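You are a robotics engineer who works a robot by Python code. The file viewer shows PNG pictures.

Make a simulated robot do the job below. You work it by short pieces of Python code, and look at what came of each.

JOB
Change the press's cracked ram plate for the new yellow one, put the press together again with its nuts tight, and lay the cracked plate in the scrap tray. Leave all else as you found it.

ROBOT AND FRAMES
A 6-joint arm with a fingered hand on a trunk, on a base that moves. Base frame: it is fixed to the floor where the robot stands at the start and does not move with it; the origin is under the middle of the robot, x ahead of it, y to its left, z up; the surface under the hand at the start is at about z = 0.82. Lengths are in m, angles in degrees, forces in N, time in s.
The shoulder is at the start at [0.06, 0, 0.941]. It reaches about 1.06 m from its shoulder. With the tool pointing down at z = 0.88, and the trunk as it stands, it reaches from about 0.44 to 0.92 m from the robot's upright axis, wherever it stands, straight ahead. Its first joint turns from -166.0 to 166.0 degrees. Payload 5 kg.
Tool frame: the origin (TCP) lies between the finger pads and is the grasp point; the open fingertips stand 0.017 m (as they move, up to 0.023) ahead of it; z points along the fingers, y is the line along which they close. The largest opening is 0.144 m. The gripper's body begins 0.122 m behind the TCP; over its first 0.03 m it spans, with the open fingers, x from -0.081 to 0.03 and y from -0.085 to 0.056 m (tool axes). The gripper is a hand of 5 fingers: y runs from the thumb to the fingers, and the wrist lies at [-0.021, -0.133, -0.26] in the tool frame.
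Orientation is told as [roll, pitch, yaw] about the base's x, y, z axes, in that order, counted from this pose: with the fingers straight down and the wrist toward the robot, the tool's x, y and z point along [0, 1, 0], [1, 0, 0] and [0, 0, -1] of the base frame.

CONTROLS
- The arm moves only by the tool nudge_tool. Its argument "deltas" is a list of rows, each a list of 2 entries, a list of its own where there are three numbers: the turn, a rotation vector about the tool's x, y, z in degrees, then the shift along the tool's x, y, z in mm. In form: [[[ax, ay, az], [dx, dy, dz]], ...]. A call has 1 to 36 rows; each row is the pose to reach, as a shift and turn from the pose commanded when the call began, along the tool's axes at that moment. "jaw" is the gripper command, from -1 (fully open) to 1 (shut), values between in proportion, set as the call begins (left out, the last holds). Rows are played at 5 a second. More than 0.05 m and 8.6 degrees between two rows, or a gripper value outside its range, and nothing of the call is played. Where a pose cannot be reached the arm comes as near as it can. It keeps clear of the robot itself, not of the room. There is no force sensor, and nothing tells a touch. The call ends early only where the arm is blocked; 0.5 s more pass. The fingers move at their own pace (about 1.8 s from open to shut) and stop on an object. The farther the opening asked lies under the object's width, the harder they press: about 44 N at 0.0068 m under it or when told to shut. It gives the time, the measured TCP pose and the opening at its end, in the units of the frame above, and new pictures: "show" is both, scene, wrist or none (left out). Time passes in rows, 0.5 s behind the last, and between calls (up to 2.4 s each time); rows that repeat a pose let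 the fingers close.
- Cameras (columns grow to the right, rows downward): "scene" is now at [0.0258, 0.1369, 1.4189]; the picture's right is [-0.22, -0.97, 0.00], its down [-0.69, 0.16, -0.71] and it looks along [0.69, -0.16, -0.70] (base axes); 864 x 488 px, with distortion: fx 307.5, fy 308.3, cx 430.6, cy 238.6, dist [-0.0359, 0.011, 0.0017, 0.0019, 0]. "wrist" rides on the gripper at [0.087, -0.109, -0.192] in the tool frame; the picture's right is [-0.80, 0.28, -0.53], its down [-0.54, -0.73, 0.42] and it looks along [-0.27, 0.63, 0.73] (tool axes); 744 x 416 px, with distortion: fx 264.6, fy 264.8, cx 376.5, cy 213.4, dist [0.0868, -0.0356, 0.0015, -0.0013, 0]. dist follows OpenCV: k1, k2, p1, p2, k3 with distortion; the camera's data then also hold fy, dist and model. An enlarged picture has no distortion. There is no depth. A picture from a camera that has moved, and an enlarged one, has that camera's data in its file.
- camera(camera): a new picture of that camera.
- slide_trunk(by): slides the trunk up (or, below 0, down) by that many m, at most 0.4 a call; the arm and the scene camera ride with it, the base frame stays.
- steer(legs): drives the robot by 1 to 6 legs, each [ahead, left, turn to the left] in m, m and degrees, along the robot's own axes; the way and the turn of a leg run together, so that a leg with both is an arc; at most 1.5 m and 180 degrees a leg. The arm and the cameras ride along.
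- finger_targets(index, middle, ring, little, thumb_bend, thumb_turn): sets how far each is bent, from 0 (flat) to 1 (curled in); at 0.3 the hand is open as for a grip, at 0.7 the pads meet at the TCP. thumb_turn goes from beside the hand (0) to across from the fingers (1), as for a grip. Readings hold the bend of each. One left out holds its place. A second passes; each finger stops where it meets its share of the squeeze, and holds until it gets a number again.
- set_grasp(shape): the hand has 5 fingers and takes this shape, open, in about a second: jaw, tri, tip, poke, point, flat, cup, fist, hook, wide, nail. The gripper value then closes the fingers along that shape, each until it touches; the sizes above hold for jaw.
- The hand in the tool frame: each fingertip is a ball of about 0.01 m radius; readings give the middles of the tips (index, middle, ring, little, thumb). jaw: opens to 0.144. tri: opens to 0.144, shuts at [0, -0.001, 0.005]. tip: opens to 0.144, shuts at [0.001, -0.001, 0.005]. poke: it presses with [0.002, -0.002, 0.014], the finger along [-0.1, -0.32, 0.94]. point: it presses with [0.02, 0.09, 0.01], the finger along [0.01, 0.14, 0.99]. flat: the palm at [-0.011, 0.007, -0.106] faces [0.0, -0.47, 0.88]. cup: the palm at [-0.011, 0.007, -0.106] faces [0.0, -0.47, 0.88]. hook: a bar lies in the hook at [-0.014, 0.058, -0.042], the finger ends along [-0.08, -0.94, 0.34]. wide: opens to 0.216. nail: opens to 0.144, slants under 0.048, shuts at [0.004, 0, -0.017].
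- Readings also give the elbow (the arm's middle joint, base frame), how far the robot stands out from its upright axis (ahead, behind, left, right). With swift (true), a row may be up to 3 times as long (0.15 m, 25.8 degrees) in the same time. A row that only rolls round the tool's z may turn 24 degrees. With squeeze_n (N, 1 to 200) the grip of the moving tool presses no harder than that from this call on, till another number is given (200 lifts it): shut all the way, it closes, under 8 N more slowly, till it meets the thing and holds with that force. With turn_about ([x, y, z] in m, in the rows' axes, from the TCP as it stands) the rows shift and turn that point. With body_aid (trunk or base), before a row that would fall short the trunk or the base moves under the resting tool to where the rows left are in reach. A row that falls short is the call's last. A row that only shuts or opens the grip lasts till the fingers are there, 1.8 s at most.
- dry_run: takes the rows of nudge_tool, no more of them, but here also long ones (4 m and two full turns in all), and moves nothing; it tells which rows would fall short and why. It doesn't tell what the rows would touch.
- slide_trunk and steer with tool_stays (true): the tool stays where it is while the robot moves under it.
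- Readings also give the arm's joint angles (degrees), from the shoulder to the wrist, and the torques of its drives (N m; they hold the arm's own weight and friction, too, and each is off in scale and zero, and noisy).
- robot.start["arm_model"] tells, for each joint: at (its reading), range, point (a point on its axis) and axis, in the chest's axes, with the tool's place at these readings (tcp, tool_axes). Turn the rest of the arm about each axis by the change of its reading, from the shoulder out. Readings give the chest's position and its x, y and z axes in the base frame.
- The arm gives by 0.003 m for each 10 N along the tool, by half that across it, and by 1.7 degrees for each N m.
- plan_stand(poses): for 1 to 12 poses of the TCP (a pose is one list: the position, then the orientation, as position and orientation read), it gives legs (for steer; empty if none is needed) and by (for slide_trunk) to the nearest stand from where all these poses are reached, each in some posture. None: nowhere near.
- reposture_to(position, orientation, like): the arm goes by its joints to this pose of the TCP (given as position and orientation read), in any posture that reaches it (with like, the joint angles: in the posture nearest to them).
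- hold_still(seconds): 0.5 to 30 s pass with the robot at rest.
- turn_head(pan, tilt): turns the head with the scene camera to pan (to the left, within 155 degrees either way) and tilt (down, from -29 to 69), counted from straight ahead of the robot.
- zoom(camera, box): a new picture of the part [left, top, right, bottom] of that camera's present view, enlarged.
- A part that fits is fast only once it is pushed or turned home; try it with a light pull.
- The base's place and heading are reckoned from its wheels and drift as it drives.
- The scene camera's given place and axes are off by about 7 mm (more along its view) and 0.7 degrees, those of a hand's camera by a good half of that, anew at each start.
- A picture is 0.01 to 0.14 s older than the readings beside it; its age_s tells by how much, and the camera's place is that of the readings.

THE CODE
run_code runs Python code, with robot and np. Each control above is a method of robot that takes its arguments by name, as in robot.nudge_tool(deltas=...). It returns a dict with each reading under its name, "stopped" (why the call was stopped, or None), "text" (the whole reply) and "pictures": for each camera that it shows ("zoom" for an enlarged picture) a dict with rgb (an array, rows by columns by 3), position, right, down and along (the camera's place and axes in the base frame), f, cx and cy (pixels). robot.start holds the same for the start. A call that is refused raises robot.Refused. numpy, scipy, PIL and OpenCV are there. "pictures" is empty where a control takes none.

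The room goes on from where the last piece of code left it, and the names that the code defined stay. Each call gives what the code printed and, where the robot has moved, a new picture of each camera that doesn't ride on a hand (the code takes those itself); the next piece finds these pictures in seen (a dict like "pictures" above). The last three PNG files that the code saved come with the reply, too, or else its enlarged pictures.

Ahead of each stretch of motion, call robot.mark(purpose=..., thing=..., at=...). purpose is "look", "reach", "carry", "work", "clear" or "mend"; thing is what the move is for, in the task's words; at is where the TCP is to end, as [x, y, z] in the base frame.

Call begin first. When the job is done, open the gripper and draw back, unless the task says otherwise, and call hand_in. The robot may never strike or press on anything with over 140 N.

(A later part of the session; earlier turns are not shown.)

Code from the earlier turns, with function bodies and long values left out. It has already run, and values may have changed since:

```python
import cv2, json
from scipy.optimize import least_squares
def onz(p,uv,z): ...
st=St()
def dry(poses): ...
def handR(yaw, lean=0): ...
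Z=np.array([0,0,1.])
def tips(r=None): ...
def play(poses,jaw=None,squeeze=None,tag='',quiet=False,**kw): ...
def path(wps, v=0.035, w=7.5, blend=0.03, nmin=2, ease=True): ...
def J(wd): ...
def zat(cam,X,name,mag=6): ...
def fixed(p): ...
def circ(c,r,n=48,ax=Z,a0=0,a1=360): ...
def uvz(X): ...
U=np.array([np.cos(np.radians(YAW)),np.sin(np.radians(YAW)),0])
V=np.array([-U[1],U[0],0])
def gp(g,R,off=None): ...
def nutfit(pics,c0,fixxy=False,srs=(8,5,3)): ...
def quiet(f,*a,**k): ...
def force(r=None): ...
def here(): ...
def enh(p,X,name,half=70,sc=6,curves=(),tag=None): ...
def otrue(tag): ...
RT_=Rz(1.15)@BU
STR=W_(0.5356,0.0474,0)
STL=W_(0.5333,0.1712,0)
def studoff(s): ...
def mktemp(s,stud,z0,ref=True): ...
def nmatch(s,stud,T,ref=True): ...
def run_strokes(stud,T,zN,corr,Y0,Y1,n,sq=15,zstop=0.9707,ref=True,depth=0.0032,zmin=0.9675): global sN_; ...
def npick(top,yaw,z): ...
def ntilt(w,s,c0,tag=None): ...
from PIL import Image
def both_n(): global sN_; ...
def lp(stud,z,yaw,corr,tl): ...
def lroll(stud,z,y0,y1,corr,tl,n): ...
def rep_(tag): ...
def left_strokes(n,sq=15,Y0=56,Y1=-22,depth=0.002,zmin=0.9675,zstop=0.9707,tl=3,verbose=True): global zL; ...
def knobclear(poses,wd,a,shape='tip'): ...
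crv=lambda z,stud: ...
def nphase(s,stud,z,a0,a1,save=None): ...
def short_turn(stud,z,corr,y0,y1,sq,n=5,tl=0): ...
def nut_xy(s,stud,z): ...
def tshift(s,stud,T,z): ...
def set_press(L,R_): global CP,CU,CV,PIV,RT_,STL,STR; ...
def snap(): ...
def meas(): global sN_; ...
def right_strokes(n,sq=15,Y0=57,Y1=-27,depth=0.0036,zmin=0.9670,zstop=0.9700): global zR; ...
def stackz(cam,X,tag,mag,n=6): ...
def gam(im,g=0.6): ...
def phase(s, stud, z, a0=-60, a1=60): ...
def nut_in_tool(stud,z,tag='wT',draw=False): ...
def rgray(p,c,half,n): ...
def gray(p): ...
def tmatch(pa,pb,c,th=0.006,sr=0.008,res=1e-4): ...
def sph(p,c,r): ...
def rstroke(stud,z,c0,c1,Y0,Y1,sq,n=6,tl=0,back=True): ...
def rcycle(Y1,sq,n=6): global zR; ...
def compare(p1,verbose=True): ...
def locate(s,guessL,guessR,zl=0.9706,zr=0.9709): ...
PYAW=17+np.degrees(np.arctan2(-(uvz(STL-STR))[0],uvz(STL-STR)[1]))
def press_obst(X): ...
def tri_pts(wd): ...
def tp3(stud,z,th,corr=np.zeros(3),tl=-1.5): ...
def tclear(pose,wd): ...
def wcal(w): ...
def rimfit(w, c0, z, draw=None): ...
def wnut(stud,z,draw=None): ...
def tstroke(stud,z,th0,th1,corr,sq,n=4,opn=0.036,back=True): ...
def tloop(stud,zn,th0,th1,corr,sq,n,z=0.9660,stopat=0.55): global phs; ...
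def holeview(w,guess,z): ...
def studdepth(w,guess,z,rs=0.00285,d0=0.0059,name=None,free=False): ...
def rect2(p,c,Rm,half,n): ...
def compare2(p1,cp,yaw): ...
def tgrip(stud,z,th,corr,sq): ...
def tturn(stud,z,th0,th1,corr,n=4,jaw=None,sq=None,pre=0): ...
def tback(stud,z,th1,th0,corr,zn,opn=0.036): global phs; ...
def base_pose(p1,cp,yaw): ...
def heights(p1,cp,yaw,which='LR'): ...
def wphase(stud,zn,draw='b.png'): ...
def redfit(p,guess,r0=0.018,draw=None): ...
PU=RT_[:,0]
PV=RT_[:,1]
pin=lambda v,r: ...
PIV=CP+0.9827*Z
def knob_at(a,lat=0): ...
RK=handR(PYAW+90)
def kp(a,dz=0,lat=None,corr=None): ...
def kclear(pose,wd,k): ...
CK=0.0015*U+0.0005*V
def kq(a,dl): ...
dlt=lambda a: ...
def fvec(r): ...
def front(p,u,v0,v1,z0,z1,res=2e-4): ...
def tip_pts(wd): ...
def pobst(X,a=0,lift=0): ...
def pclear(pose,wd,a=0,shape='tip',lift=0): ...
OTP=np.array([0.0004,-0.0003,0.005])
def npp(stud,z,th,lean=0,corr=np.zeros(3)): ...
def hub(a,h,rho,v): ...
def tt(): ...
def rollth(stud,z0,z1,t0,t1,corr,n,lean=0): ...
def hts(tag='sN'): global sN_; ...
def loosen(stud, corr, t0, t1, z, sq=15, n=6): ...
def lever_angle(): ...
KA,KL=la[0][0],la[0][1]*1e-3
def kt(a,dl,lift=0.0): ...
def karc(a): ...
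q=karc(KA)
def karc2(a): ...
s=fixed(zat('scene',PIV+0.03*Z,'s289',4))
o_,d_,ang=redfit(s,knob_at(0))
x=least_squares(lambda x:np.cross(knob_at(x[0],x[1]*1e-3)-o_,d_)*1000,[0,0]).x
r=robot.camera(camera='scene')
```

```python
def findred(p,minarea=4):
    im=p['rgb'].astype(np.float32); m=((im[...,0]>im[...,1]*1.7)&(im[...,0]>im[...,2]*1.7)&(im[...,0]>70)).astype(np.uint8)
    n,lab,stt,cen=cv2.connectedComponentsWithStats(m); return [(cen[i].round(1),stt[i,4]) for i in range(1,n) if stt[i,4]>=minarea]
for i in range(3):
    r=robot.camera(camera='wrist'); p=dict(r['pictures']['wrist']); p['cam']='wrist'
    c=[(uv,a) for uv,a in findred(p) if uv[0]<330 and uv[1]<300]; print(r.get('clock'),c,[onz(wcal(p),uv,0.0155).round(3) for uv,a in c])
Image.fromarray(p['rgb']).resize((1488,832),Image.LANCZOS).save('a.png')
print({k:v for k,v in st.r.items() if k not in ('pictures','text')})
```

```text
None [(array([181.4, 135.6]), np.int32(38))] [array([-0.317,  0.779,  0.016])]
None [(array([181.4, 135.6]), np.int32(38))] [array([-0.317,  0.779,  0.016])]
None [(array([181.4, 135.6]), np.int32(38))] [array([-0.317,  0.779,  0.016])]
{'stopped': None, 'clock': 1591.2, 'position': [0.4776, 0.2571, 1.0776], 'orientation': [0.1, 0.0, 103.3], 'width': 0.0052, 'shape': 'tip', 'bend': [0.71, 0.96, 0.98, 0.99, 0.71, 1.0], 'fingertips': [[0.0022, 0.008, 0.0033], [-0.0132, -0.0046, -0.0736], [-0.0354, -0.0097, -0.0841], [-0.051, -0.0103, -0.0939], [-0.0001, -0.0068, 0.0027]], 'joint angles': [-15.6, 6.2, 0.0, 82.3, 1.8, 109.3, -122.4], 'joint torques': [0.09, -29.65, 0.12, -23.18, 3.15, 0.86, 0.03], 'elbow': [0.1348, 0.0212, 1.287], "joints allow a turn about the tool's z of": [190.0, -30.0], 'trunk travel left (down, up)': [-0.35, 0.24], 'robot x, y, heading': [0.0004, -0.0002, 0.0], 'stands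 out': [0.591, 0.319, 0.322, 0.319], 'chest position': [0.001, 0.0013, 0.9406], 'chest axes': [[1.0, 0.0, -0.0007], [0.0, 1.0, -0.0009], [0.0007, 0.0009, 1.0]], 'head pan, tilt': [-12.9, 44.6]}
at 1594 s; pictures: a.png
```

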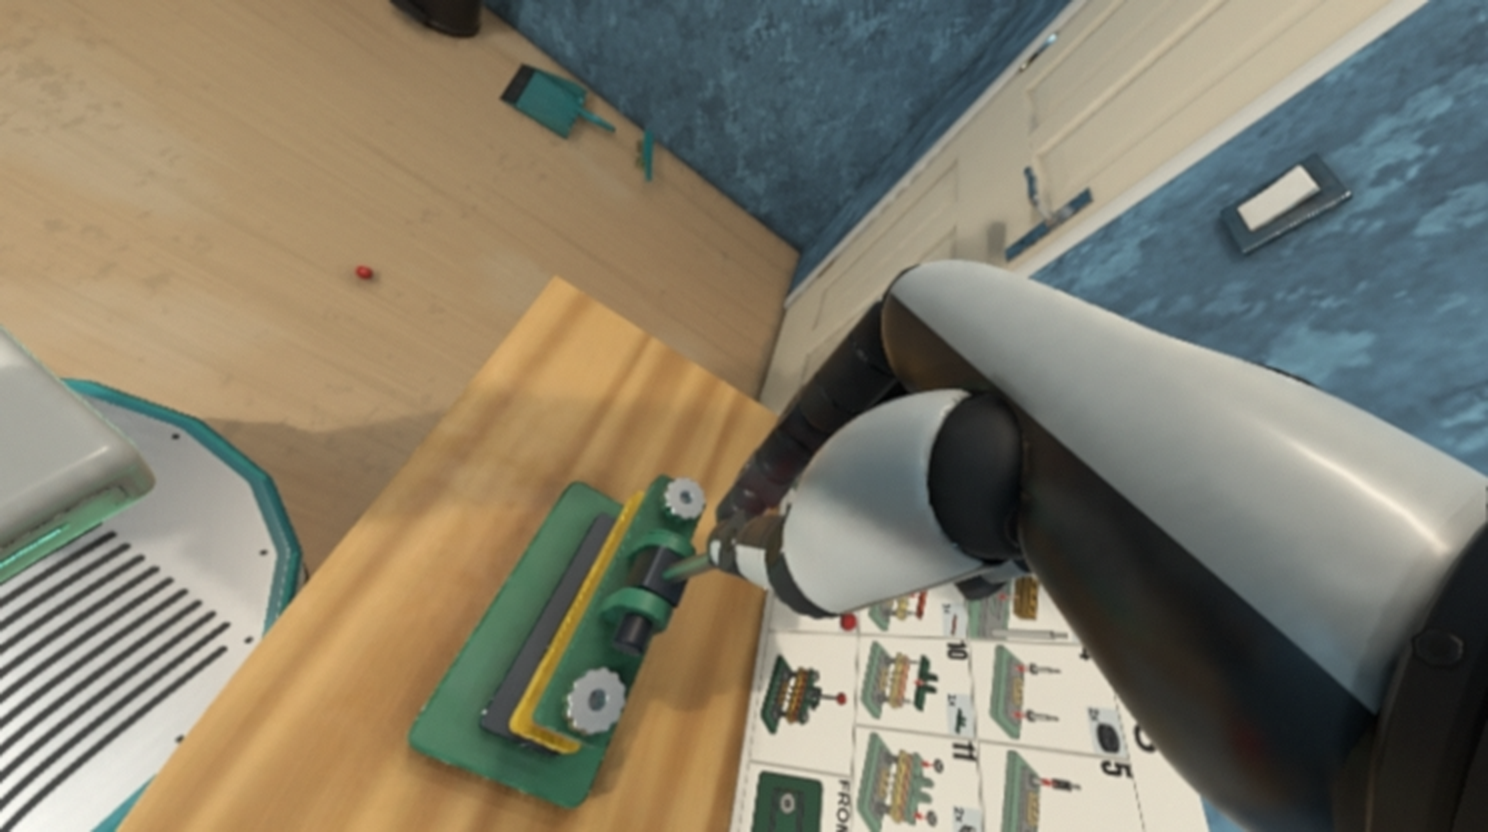

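```python
KF=np.array([-0.317,0.779,0.0155])
w=wcal(zat('wrist',KF,'w290',6)); Image.fromarray(w['rgb'][150:270,300:450]).resize((900,720),Image.LANCZOS).save('a.png')
s=fixed(zat('scene',PIV+0.05*Z,'s290',6))
def shaft(a,L=0.095,lat=0): 
    e=np.sin(np.radians(a))*PU+np.cos(np.radians(a))*Z; return [np.array([PIV+e*t+sg*0.0045*PV+lat*PV for t in np.linspace(0.012,L,20)]) for sg in (-1,1)]+[circ(PIV+e*L+lat*PV,0.0045)]
enh(s,PIV+0.05*Z,'b.png',half=150,sc=3.2,curves=shaft(0))
def pobst(X,a=0,lift=0):
    o_=press_obst(X-lift*Z); k=PIV+0.098*(np.sin(np.radians(a))*PU+np.cos(np.radians(a))*Z)
    t=np.clip((X-PIV)@(k-PIV)/0.098**2,0,1); o_['shaft']=np.linalg.norm(X-PIV-t[:,None]*(k-PIV),axis=1)-0.0045; o_['knob']=o_['shaft']
    return o_
for shape in ('tip','tri'):
  for nm,stud,leans in (('L',STL,(0,10,15,22)),('R',STR,(0,))):
    for ln in leans:
        if shape=='tri' and ln>10: continue
        row=[]
        for th in (-45,-40,-30,-15,0,15,30,40,45):
            c=pclear(npp(stud,0.9685,th,ln),0.039,shape=shape); row.append('%d:%d/%d'%(th,c['shaft'],min(c['ears'],c['pin'])))
        print(shape,nm,ln,' '.join(row))
```

```text
tip L 0 -45:-15/4 -40:-15/8 -30:-12/15 -15:-15/15 0:-12/15 15:-7/15 30:8/14 40:17/7 45:18/3
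tip L 10 -45:-15/8 -40:-17/11 -30:-10/16 -15:-5/22 0:-2/23 15:4/22 30:10/15 40:17/10 45:21/7
tip L 15 -45:-13/8 -40:-12/11 -30:-5/16 -15:1/24 0:4/27 15:11/22 30:15/15 40:19/10 45:22/7
tip L 22 -45:-6/8 -40:-3/11 -30:4/16 -15:10/24 0:13/30 15:17/22 30:24/15 40:25/10 45:27/8
tip R 0 -45:9/4 -40:14/7 -30:23/12 -15:33/18 0:32/23 15:27/20 30:20/14 40:13/9 45:10/5
tri L 0 -45:-15/-8 -40:-15/-5 -30:-12/3 -15:-15/10 0:-12/15 15:-7/15 30:8/15 40:17/8 45:18/4
tri L 10 -45:-15/-4 -40:-17/-1 -30:-10/4 -15:-5/11 0:-2/19 15:4/23 30:10/15 40:17/10 45:21/7
tri R 0 -45:9/5 -40:14/8 -30:23/13 -15:33/19 0:32/17 15:27/11 30:20/4 40:13/-3 45:9/-7
at 1594 s; pictures: a.png, s290.png, b.png
```

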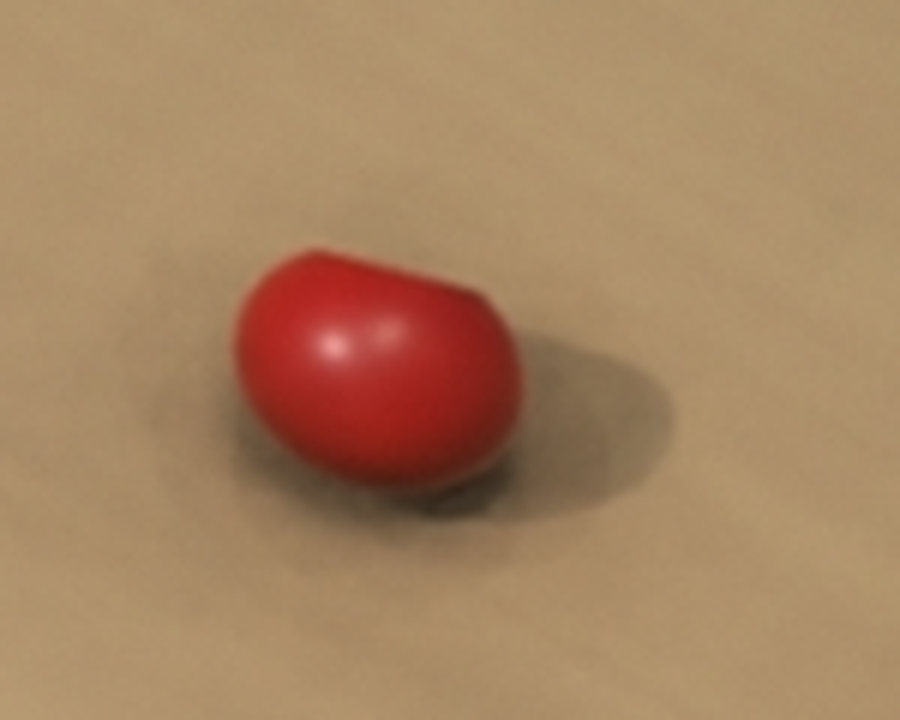

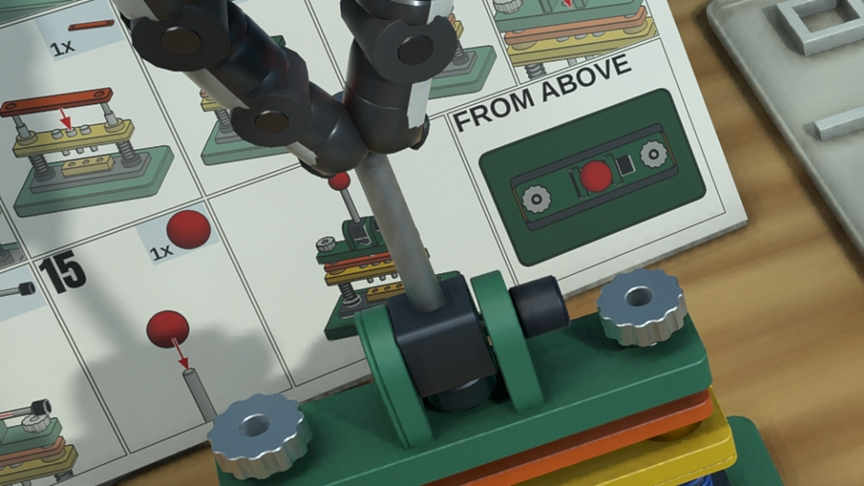

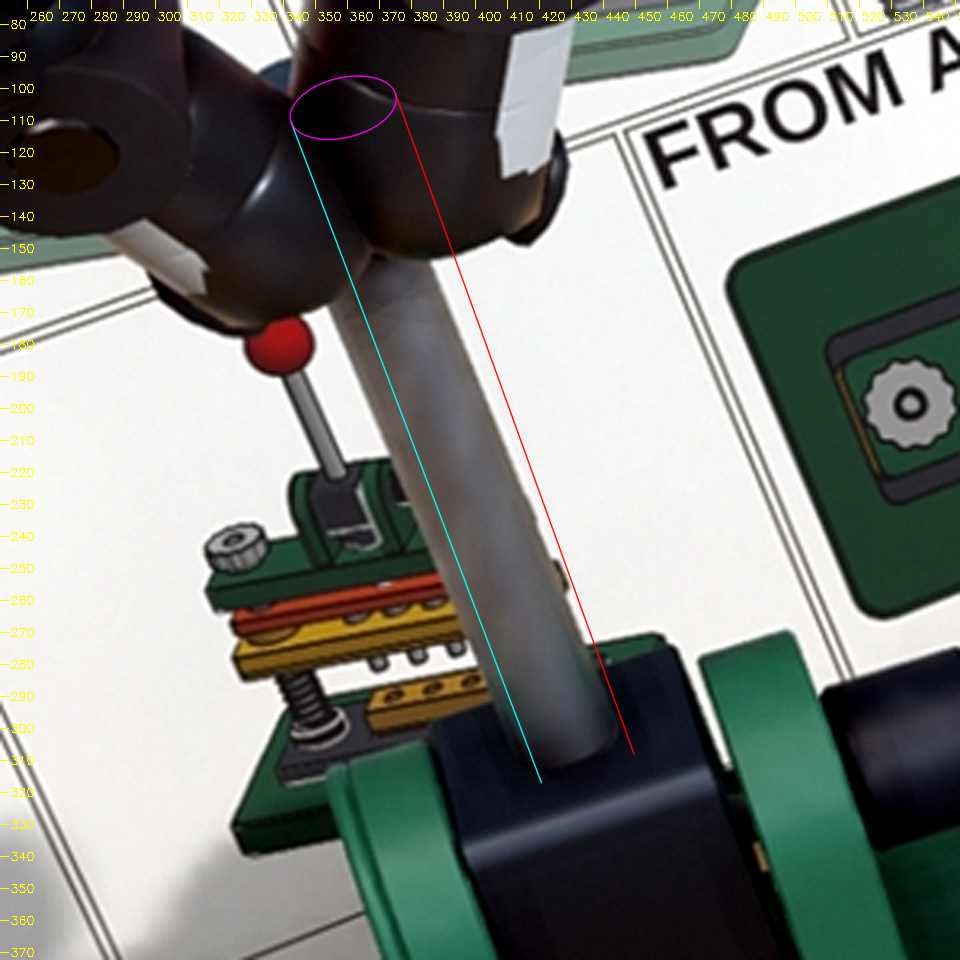

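```python
LN=30
CL=0.0016*U+0.0003*V
qL=npp(STL,0.9690,38,LN,CL)
m0=(st.p+0.022*Z+0.004*PV,handR(PYAW+86,3))
m1=(np.r_[(st.p*0.35+qL[0]*0.65)[:2],1.092],handR(PYAW+66,16))
m2=(qL[0]+0.05*Z+0.008*PV,handR(PYAW+42,28))
ps=path([m0,m1,m2,qL],v=0.026,w=8.3,blend=0.014)
for p in ps: print(uvz(p[0]).round(4),pclear(p,0.044))
def larc(stud,z0,z1,t0,t1,corr,lean,step=8.4):
    n=int(np.ceil(abs(t1-t0)/step))+1; w=np.ones(n); w[0]=w[-1]=0.5; s_=np.cumsum(w)/w.sum(); return [npp(stud,z0+(z1-z0)*t,t0+(t1-t0)*t,lean,corr) for t in s_]
a_=larc(STL,0.969,0.969,38,-36,CL,LN); print([ (pclear(p,0.039)['shaft'],pclear(p,0.039)['ears']) for p in a_])
print(dry(ps+a_))
```

```text
[0.5345 0.1067 1.0856] {'head': 112, 'ears': 70, 'pin': 76, 'shaft': 13, 'knob': 13}
[0.5347 0.1116 1.0963] {'head': 122, 'ears': 81, 'pin': 87, 'shaft': 11, 'knob': 11}
[0.5351 0.1236 1.0964] {'head': 122, 'ears': 81, 'pin': 87, 'shaft': 1, 'knob': 1}
[0.5354 0.1365 1.0939] {'head': 119, 'ears': 78, 'pin': 87, 'shaft': -4, 'knob': -4}
[0.5358 0.1482 1.0861] {'head': 112, 'ears': 70, 'pin': 83, 'shaft': 2, 'knob': 2}
[0.5362 0.1577 1.0662] {'head': 92, 'ears': 50, 'pin': 71, 'shaft': 14, 'knob': 14}
[0.5365 0.167  1.0452] {'head': 71, 'ears': 32, 'pin': 61, 'shaft': 25, 'knob': 25}
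[0.5368 0.1744 1.0236] {'head': 50, 'ears': 20, 'pin': 57, 'shaft': 36, 'knob': 36}
[0.5367 0.1726 0.9989] {'head': 26, 'ears': 13, 'pin': 49, 'shaft': 35, 'knob': 35}
[0.5365 0.1699 0.982 ] {'head': 10, 'ears': 11, 'pin': 47, 'shaft': 34, 'knob': 34}
[0.5364 0.1685 0.9735] {'head': 4, 'ears': 10, 'pin': 47, 'shaft': 34, 'knob': 34}
[(33, 13), (31, 17), (28, 21), (26, 25), (24, 29), (23, 29), (22, 24), (19, 20), (15, 16), (12, 14)]
every row is in reach
fingertips at the last pose, as now bent (base frame): [[0.471, 0.313, 0.968], [0.473, 0.347, 1.052], [0.465, 0.335, 1.072], [0.459, 0.325, 1.087], [0.458, 0.318, 0.971]]
at 1594 s; pictures: scene
```

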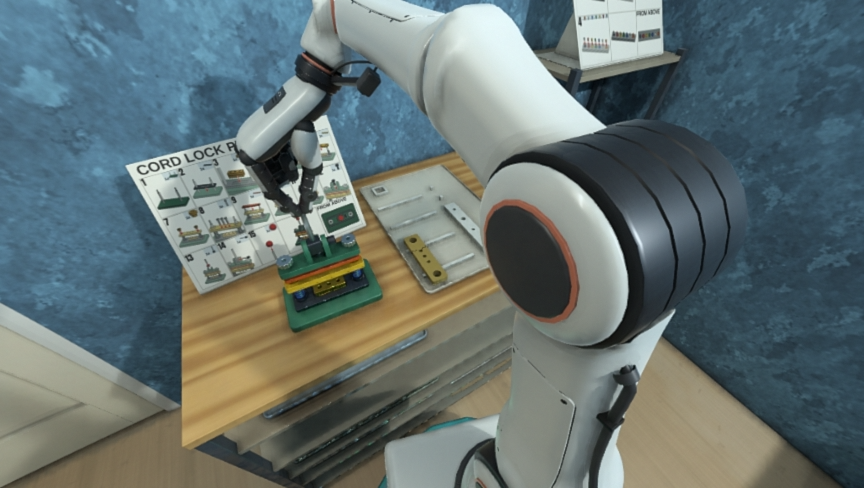

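```python
m0=(st.p+0.034*Z+0.002*PV,handR(PYAW+84,3))
m1=(np.r_[(st.p*0.25+qL[0]*0.75)[:2],1.112],handR(PYAW+64,16))
m2=(qL[0]+0.055*Z+0.008*PV,handR(PYAW+42,28))
ps=path([m0,m1,m2,qL],v=0.026,w=8.3,blend=0.014)
cl=[pclear(p,0.044) for p in ps]; print([c['shaft'] for c in cl],[c['ears'] for c in cl])
if min(c['shaft'] for c in cl)>=8:
    robot.mark(purpose="reach",thing="left nut",at=[float(x) for x in qL[0]])
    play([here()]+ps,jaw=J(0.040),quiet=True); rep_('at left'); print(st.mp[2])
    w,c,phs=wphase(STL,0.9715); print(phs,'nut top in tool',st.mR.T@(c+0.9715*Z-st.mp)*1000,'nut - pads',uvz(c+0.9715*Z-st.mp-st.mR@OTP)*1000)
    print(hts())
```

```text
[14, 17, 17, 11, 13, 14, 21, 30, 37, 35, 33, 34] [70, 86, 96, 96, 95, 80, 57, 37, 21, 13, 11, 10]
  at left: t 1598 err [-3.4  0.3 -0. ] w 0.0402 tips [[-0.4, 30.2, 6.1], [-0.2, -31.7, 3.5]] F uvz [-1.3 -0.6  0.9] M [ 0.11 -0.01 -0.11]
0.9735
13.442894582949982 nut top in tool [-3.1252  2.2414  4.1087] nut - pads [ 3.5675 -0.7279  2.5344]
  left +-4.13 (lat -4.5 q 0.19) right +6.95 (lat 0.7 q 0.18) | base shift R [-5.44  6.  ] L [-0.02 -0.14] q 0.23 0.94
(np.float64(-0.004103494492865052), np.float64(0.01284531257746063), 0.1870327591896057, 0.18350283801555634)
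at 1598 s; pictures: scene, wT.png, b.png, sN.png
```

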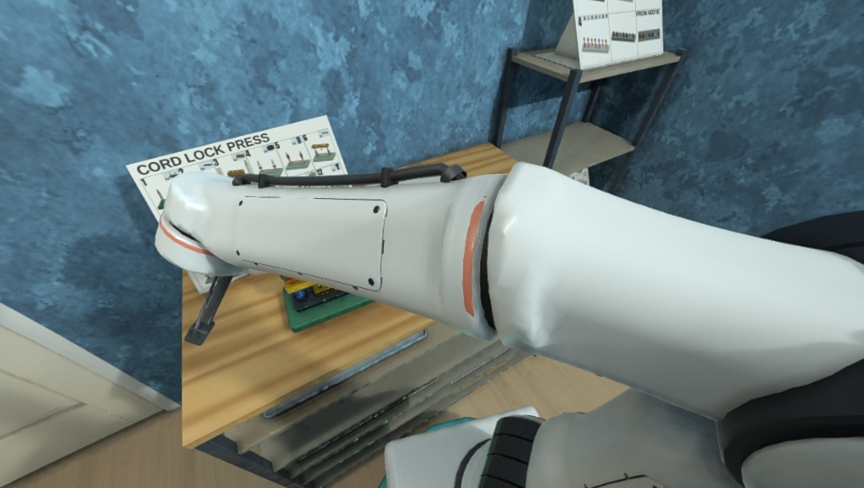

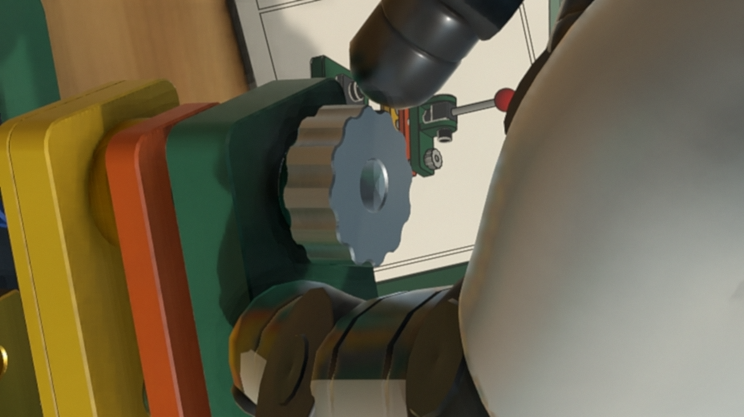

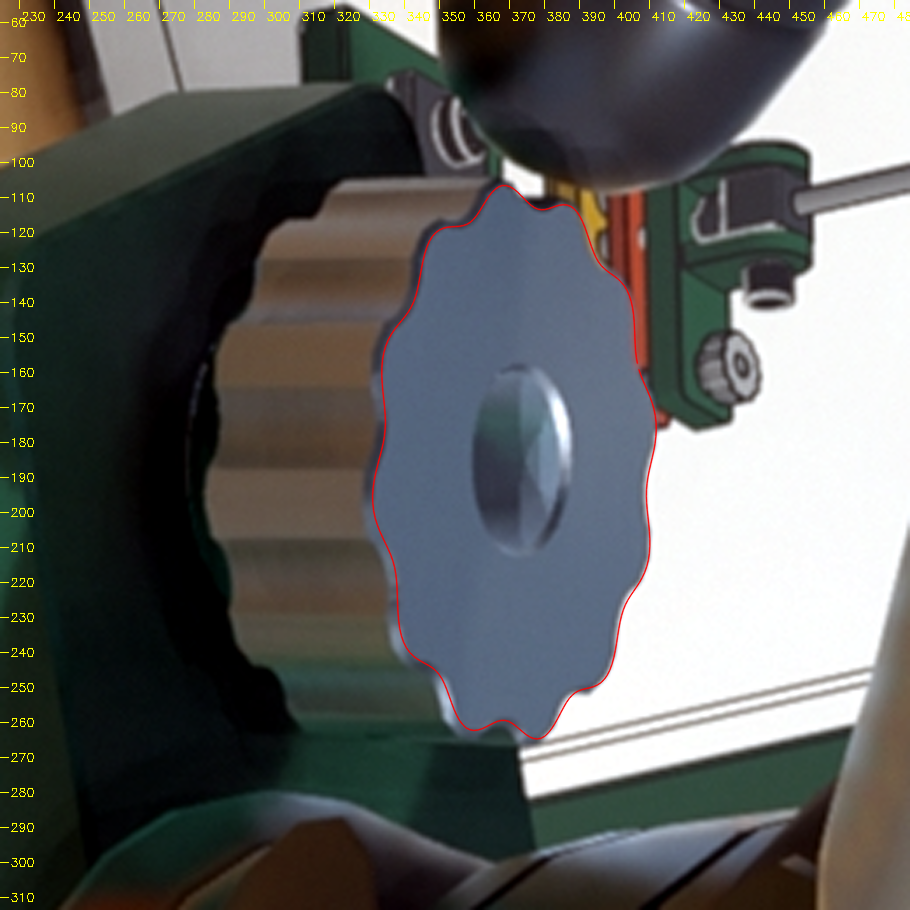

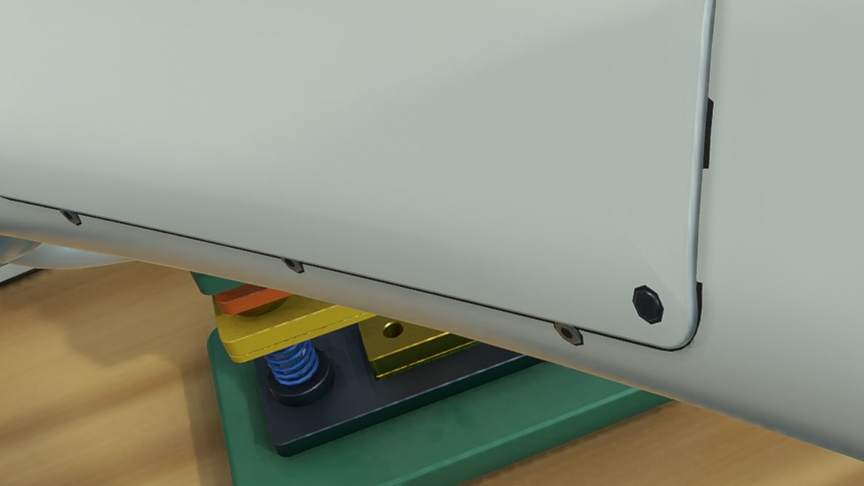

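```python
otrue('291'); pad=st.tp+st.tR@OTP; print('pads - stud',uvz(pad-STL)*1000)
w=fixed(zat('wrist',STL+0.966*Z,'w291',5)); cc=quiet(nutfit,[w],STL+0.9715*Z,True); print('nut top z',cc[2]); print(uvz(nut_xy(w,STL,0.9715)-STL)*1000)
wL0=w
```

```text
true-cmd uvz mm [-3.9 -0.2  0.6] z 0.9742
pads - stud [ -2.3016   0.117  969.6247]
nut top z 0.9722141112812426
[ 1.139  -0.7859  0.    ]
at 1598 s; pictures: w291.png
```

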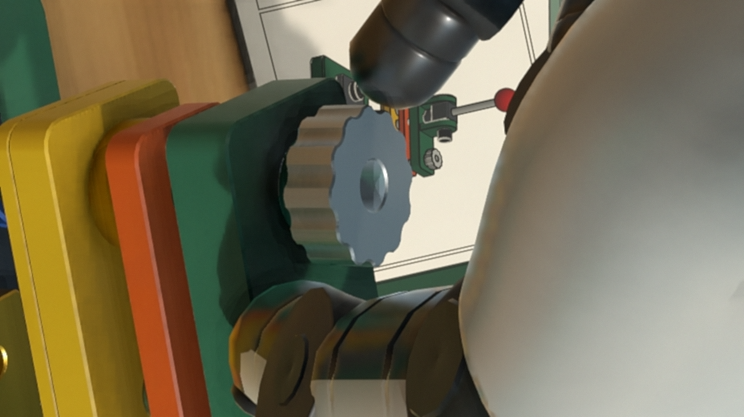

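```python
def lstroke(z,c0,c1,sq,t0=38,t1=-36,back=True):
    n=int(np.ceil(abs(t1-t0)/8.4))+1; w=np.ones(n); w[0]=w[-1]=0.5; s_=np.cumsum(w)/w.sum()
    play([here()]+[npp(STL,z-0.0002*t,t0+(t1-t0)*t,LN,c0+(c1-c0)*t) for t in s_],jaw=1,squeeze=sq,quiet=True)
    print('  turn t %.0f pad z %.4f err %s'%(st.r['clock'],(st.mp+st.mR@OTP)[2],(uvz(st.mp-st.p)*1000).round(1)),tt(),force())
    if st.bad or not back: return
    play([here()]+[npp(STL,z-0.0002,t1+(t0-t1)*t,LN,c1+(c0-c1)*t) for t in s_],jaw=J(0.039),quiet=True)
    print('  back t %.0f pad z %.4f err %s'%(st.r['clock'],(st.mp+st.mR@OTP)[2],(uvz(st.mp-st.p)*1000).round(1)),force())
def lmeas():
    global phs
    w,c,ph=wphase(STL,0.9712); d=(ph-phs)%30; phs=ph
    dn,q1=tmatch(wL0,w,STL+0.9722*Z,0.0056,sr=0.010); dh,q2=tmatch(wL0,w,STL+RT_@np.array([-0.019,0.0135,0])+0.956*Z,0.005,sr=0.010)
    ry=uvz(STL+0.97*Z-w['position']); ry=ry[:2]/-ry[2]; print('  phase %.1f step %.1f  dz since start %.2f (q %.2f %.2f)'%(ph,d,((dn-dh)@ry/(ry@ry))*1000,q1,q2)); return d
c0L=0.0031*U+0.0002*V; c1L=0.0018*U+0.0003*V
robot.mark(purpose="work",thing="left nut",at=[float(x) for x in npp(STL,0.968,38,LN,c0L)[0]])
play([npp(STL,0.9682,38,LN,c0L)],quiet=True); rep_('centre')
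lstroke(0.9682,c0L,c1L,15); d=lmeas()
```

```text
centre: t 1598 err [-2.8 -0.6  0.5] w 0.0402 tips [[-0.4, 30.2, 6.1], [-0.2, -31.7, 3.5]] F uvz [-1.2  0.1  0.6] M [0.05 0.11 0.04]
  turn t 1602 pad z 0.9689 err [-2.2  0.8  0.9] tips [[0.2, 21.4, 5.2], [1.5, -21.6, 3.1]] F uvz [ 5.1  0.4 -1.7] M [ 0.06 -0.08  0.15]
  back t 1605 pad z 0.9678 err [-3.1 -0.4 -0.2] F uvz [-1.4  0.4  0.4] M [-0.13  0.15 -0.08]
  phase 24.9 step 11.5  dz since start -0.32 (q 0.99 0.96)
at 1605 s; pictures: scene, wT.png, b.png
```

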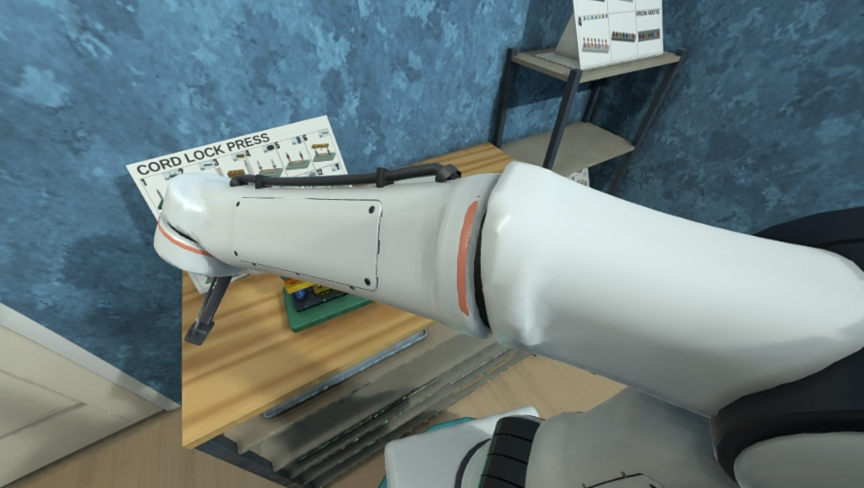

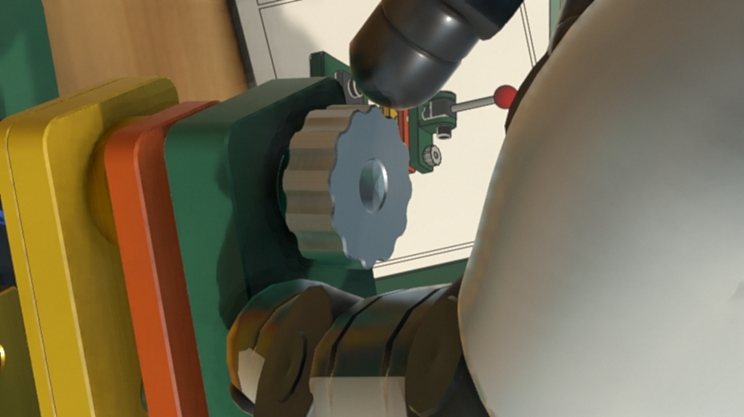

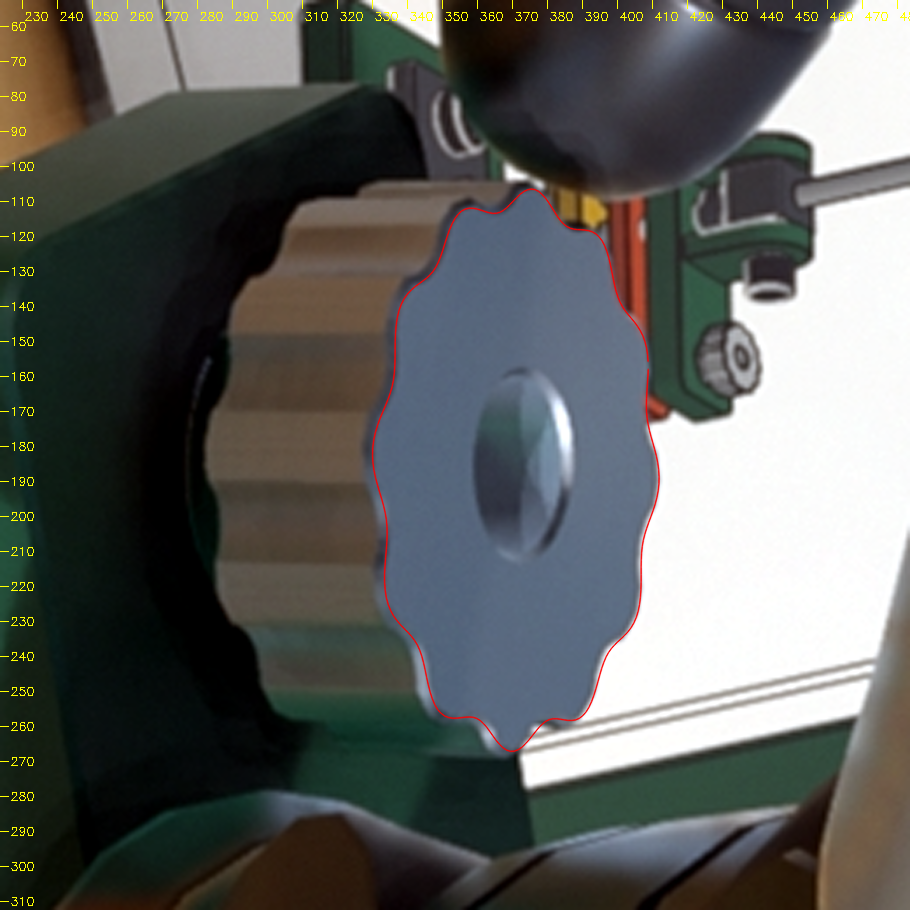

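```python
totL=[71.5]
for i in range(3):
    lstroke(0.9680,c0L,c1L+0.0004*U,15); d=lmeas(); totL.append(60+d)
    if st.bad or abs(d-12)>5: break
print(totL,sum(totL))
```

```text
turn t 1608 pad z 0.9686 err [-2.5 -0.3  0.8] tips [[1.9, 20.7, 5.4], [-0.3, -21.0, 2.7]] F uvz [-0.9  0.3  0. ] M [-0.18 -0.   -0.07]
  back t 1612 pad z 0.9687 err [-2.4 -0.5  0.9] F uvz [-1.   0.5 -0.2] M [-0.06  0.11 -0.1 ]
  phase 0.3 step 5.4  dz since start -1.59 (q 0.99 0.89)
[71.5, np.float64(65.4118568640341)] 136.91185686403412
at 1612 s; pictures: scene, wT.png, b.png
```

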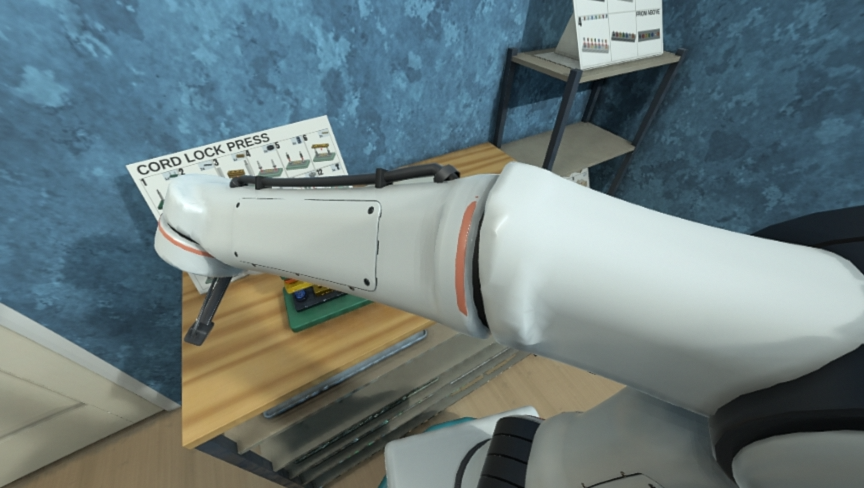

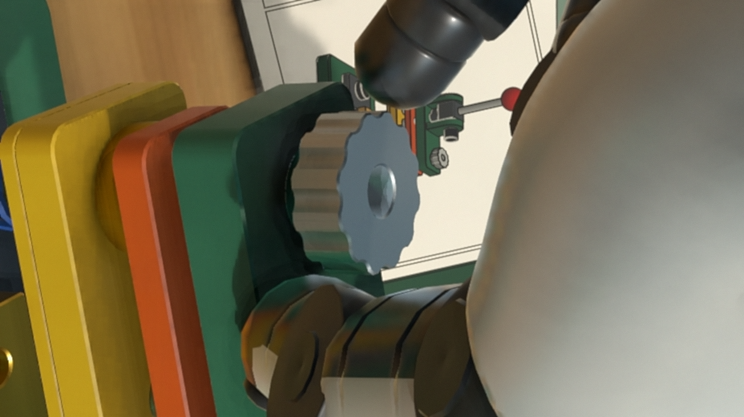

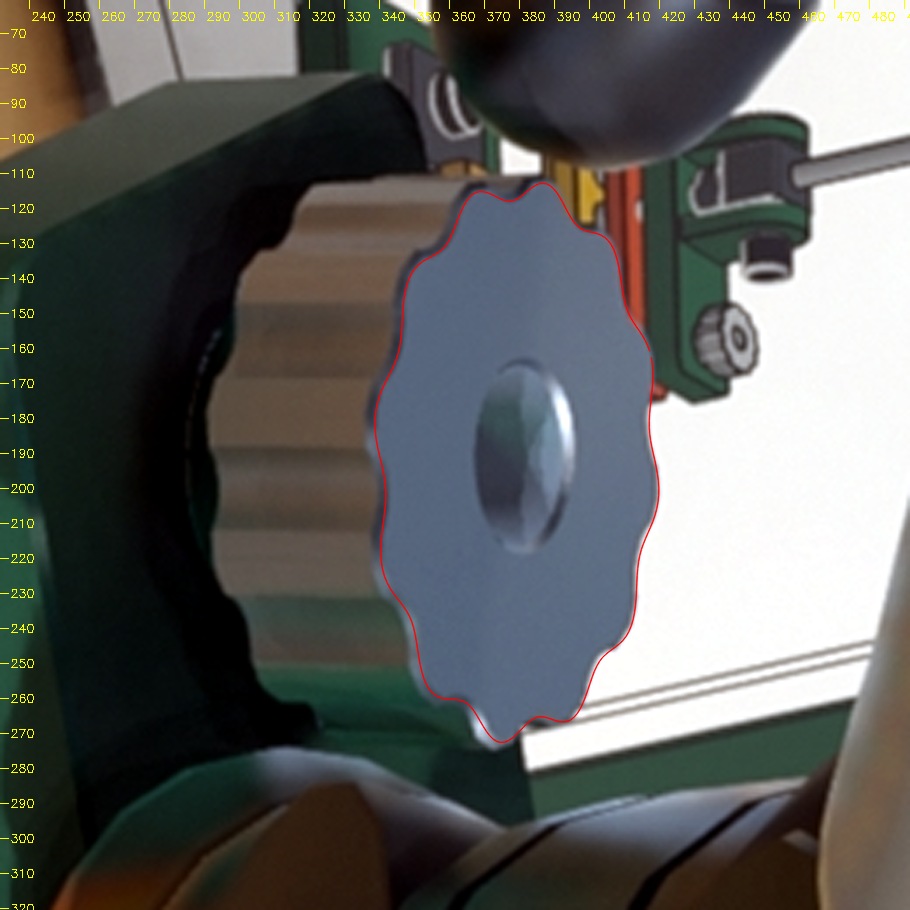

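```python
def lmeas():
    global phs
    w,c,ph=wphase(STL,0.9712); d=(ph-phs)%30; phs=ph
    dn,q1=tmatch(wL0,w,STL+0.9722*Z,0.0056,sr=0.010); out=[]
    ry=uvz(STL+0.97*Z-w['position']); ry=ry[:2]/-ry[2]
    for off,z in (((-0.0185,0.0145),0.956),((-0.0185,0.0145),0.943),((0.0185,0.0145),0.956)):
        dh,q2=tmatch(wL0,w,STL+RT_@np.array([*off,0])+z*Z,0.008,sr=0.010); out.append('%.2f(%.2f)'%(((dn-dh)@ry/(ry@ry))*1000,q2))
    print('  phase %.1f step %.1f  dz since start'%(ph,d),out); return d
lmeas()
for i in range(2):
    lstroke(0.9680,c0L,c1L+0.0004*U,15); d=lmeas(); totL.append(60+d)
    if st.bad or d>18: break
print(totL,sum(totL))
```

```text
phase 0.4 step 0.0  dz since start ['-0.37(0.97)', '-0.29(0.98)', '0.39(0.95)']
  turn t 1615 pad z 0.9687 err [0.6 0.5 0.9] tips [[1.4, 20.7, 6.3], [0.5, -23.5, 4.2]] F uvz [ 9.   6.4 -0.5] M [-0.12  0.05  0.19]
  back t 1618 pad z 0.9688 err [-2.5  0.3  1. ] F uvz [-1.3  0.4  0.5] M [-0.09  0.14 -0.02]
  phase 12.7 step 12.3  dz since start ['-1.24(0.95)', '-0.79(0.94)', '-0.49(0.95)']
  turn t 1622 pad z 0.9677 err [-1.5 -0.6 -0.1] tips [[0.9, 20.2, 5.1], [0.2, -21.2, 4.1]] F uvz [ 3.6  0.3 -0.1] M [-0.02 -0.07  0.17]
  back t 1625 pad z 0.9683 err [-3.5 -0.9  0.5] F uvz [-1.3  0.3  0.8] M [-0.11  0.19 -0.02]
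  phase 24.4 step 11.7  dz since start ['-1.24(0.96)', '-0.99(0.95)', '-0.58(0.96)']
[71.5, np.float64(65.4118568640341), np.float64(72.3161867307715), np.float64(71.70967522119872)] 280.93771881600435
at 1625 s; pictures: scene, wT.png, b.png
```

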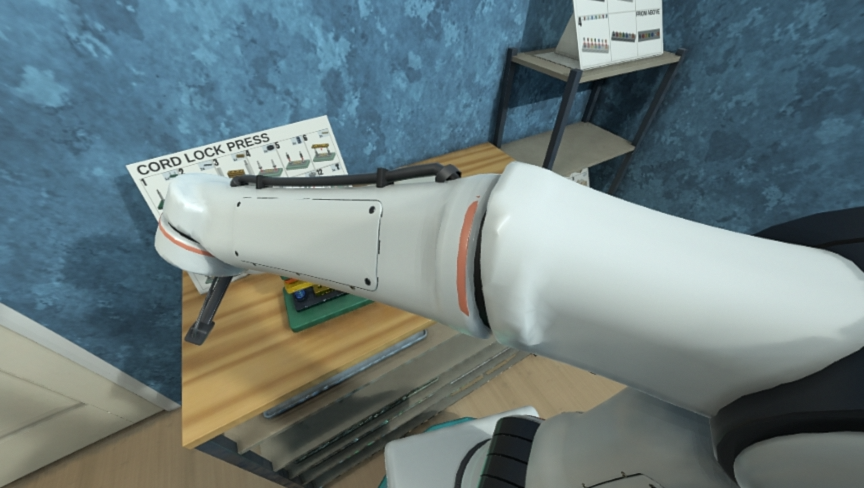

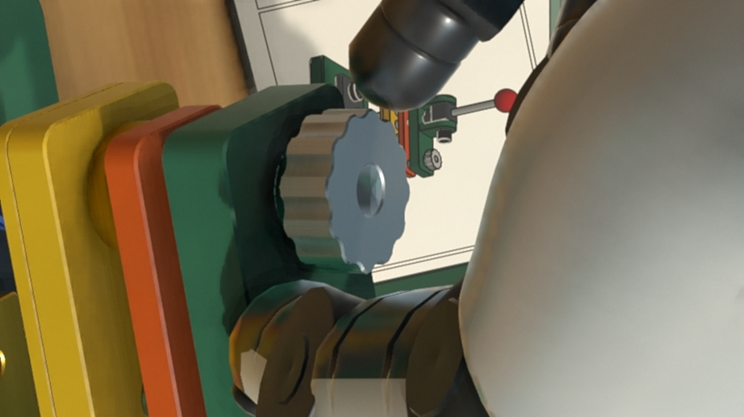

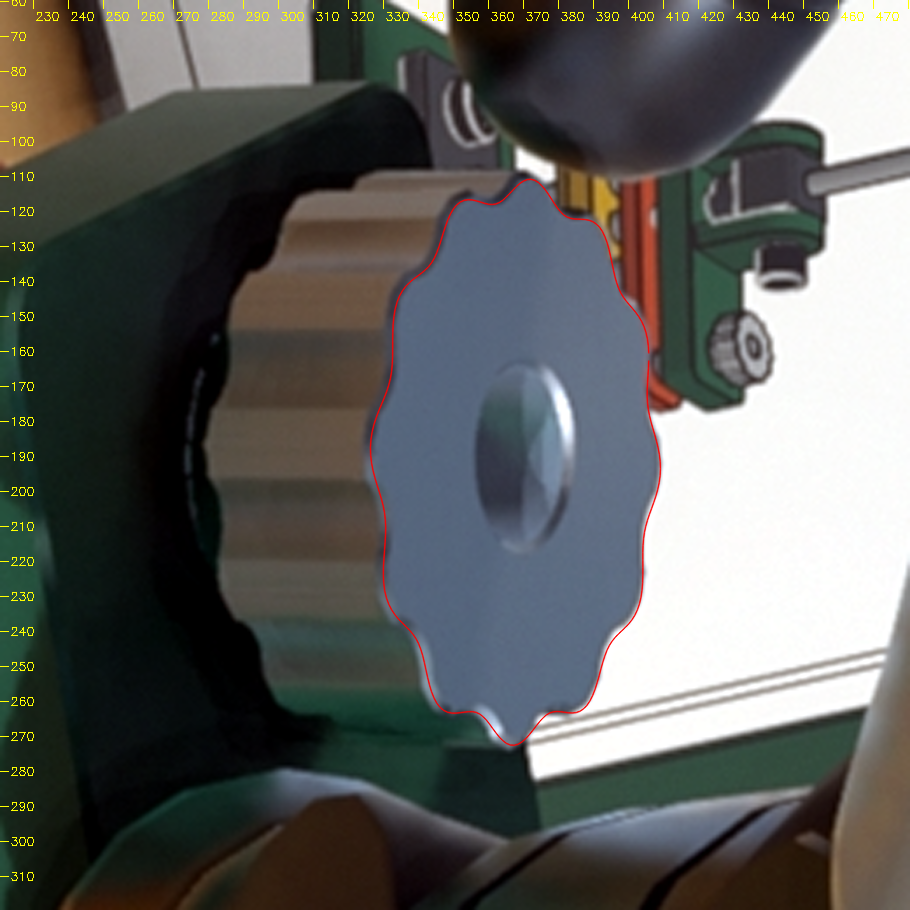

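```python
cm=c0L+(c1L+0.0004*U-c0L)*52/74
lstroke(0.9679,c0L,cm,18,38,-14); d=lmeas()
```

```text
turn t 1628 pad z 0.9681 err [-2.5  0.5  0.4] tips [[1.5, 17.8, 4.7], [-0.4, -19.3, 3.9]] F uvz [ 2.3  0.3 -0.9] M [0.16 0.03 0.02]
  back t 1632 pad z 0.9687 err [-2.6 -0.6  1. ] F uvz [-1.1  0.5  0.3] M [-0.1   0.15 -0.  ]
  phase 6.9 step 12.5  dz since start ['-1.44(0.94)', '-1.01(0.97)', '-1.27(0.95)']
at 1631 s; pictures: scene, wT.png, b.png
```

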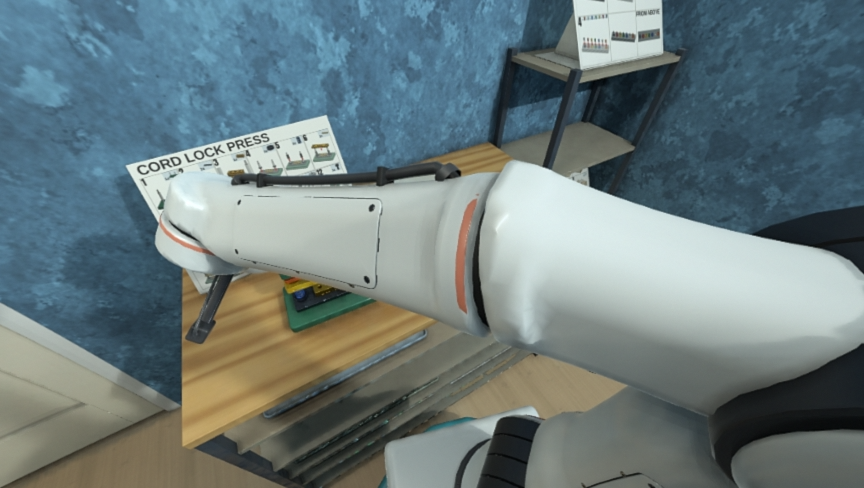

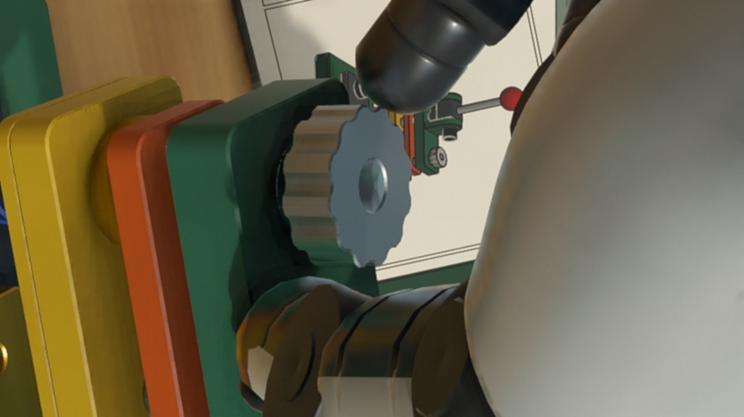

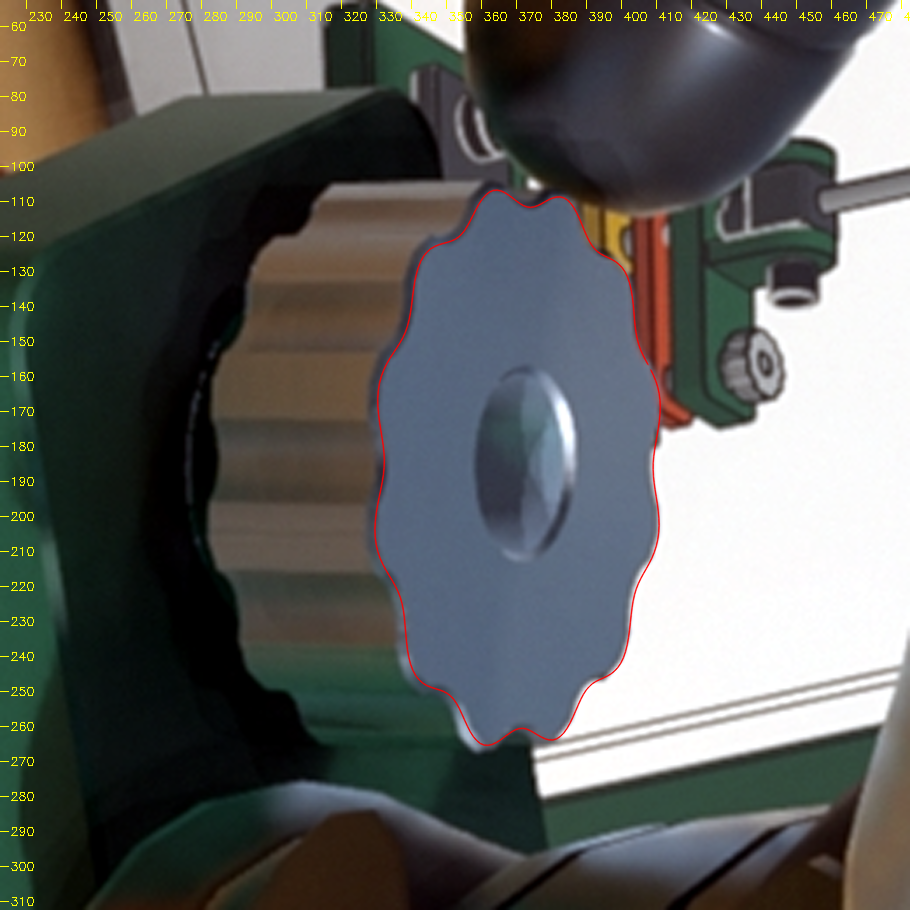

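```python
def lshort(z,c0,t0,t1,sq):
    play([here(),here()]+[npp(STL,z,t0+(t1-t0)*t,LN,c0) for t in (0.2,0.5,0.8,1.0)],jaw=1,squeeze=sq,quiet=True)
    print('  turn t %.0f pad z %.4f err %s'%(st.r['clock'],(st.mp+st.mR@OTP)[2],(uvz(st.mp-st.p)*1000).round(1)),tt(),force())
    play([here()],jaw=J(0.040),quiet=True)
lshort(0.9675,c0L,38,20,26)
w,c,ph=wphase(STL,0.9705); print('phase %.1f step %.1f'%(ph,(ph-phs+3)%30-3)); phs=ph
```

```text
turn t 1634 pad z 0.9694 err [-1.2  1.1  1.9] tips [[1.2, 17.8, 5.2], [-0.8, -21.5, 2.2]] F uvz [ 3.9  0.6 -0.4] M [0.27 0.16 0.21]
phase 21.1 step 14.3
at 1635 s; pictures: scene, wT.png, b.png
```

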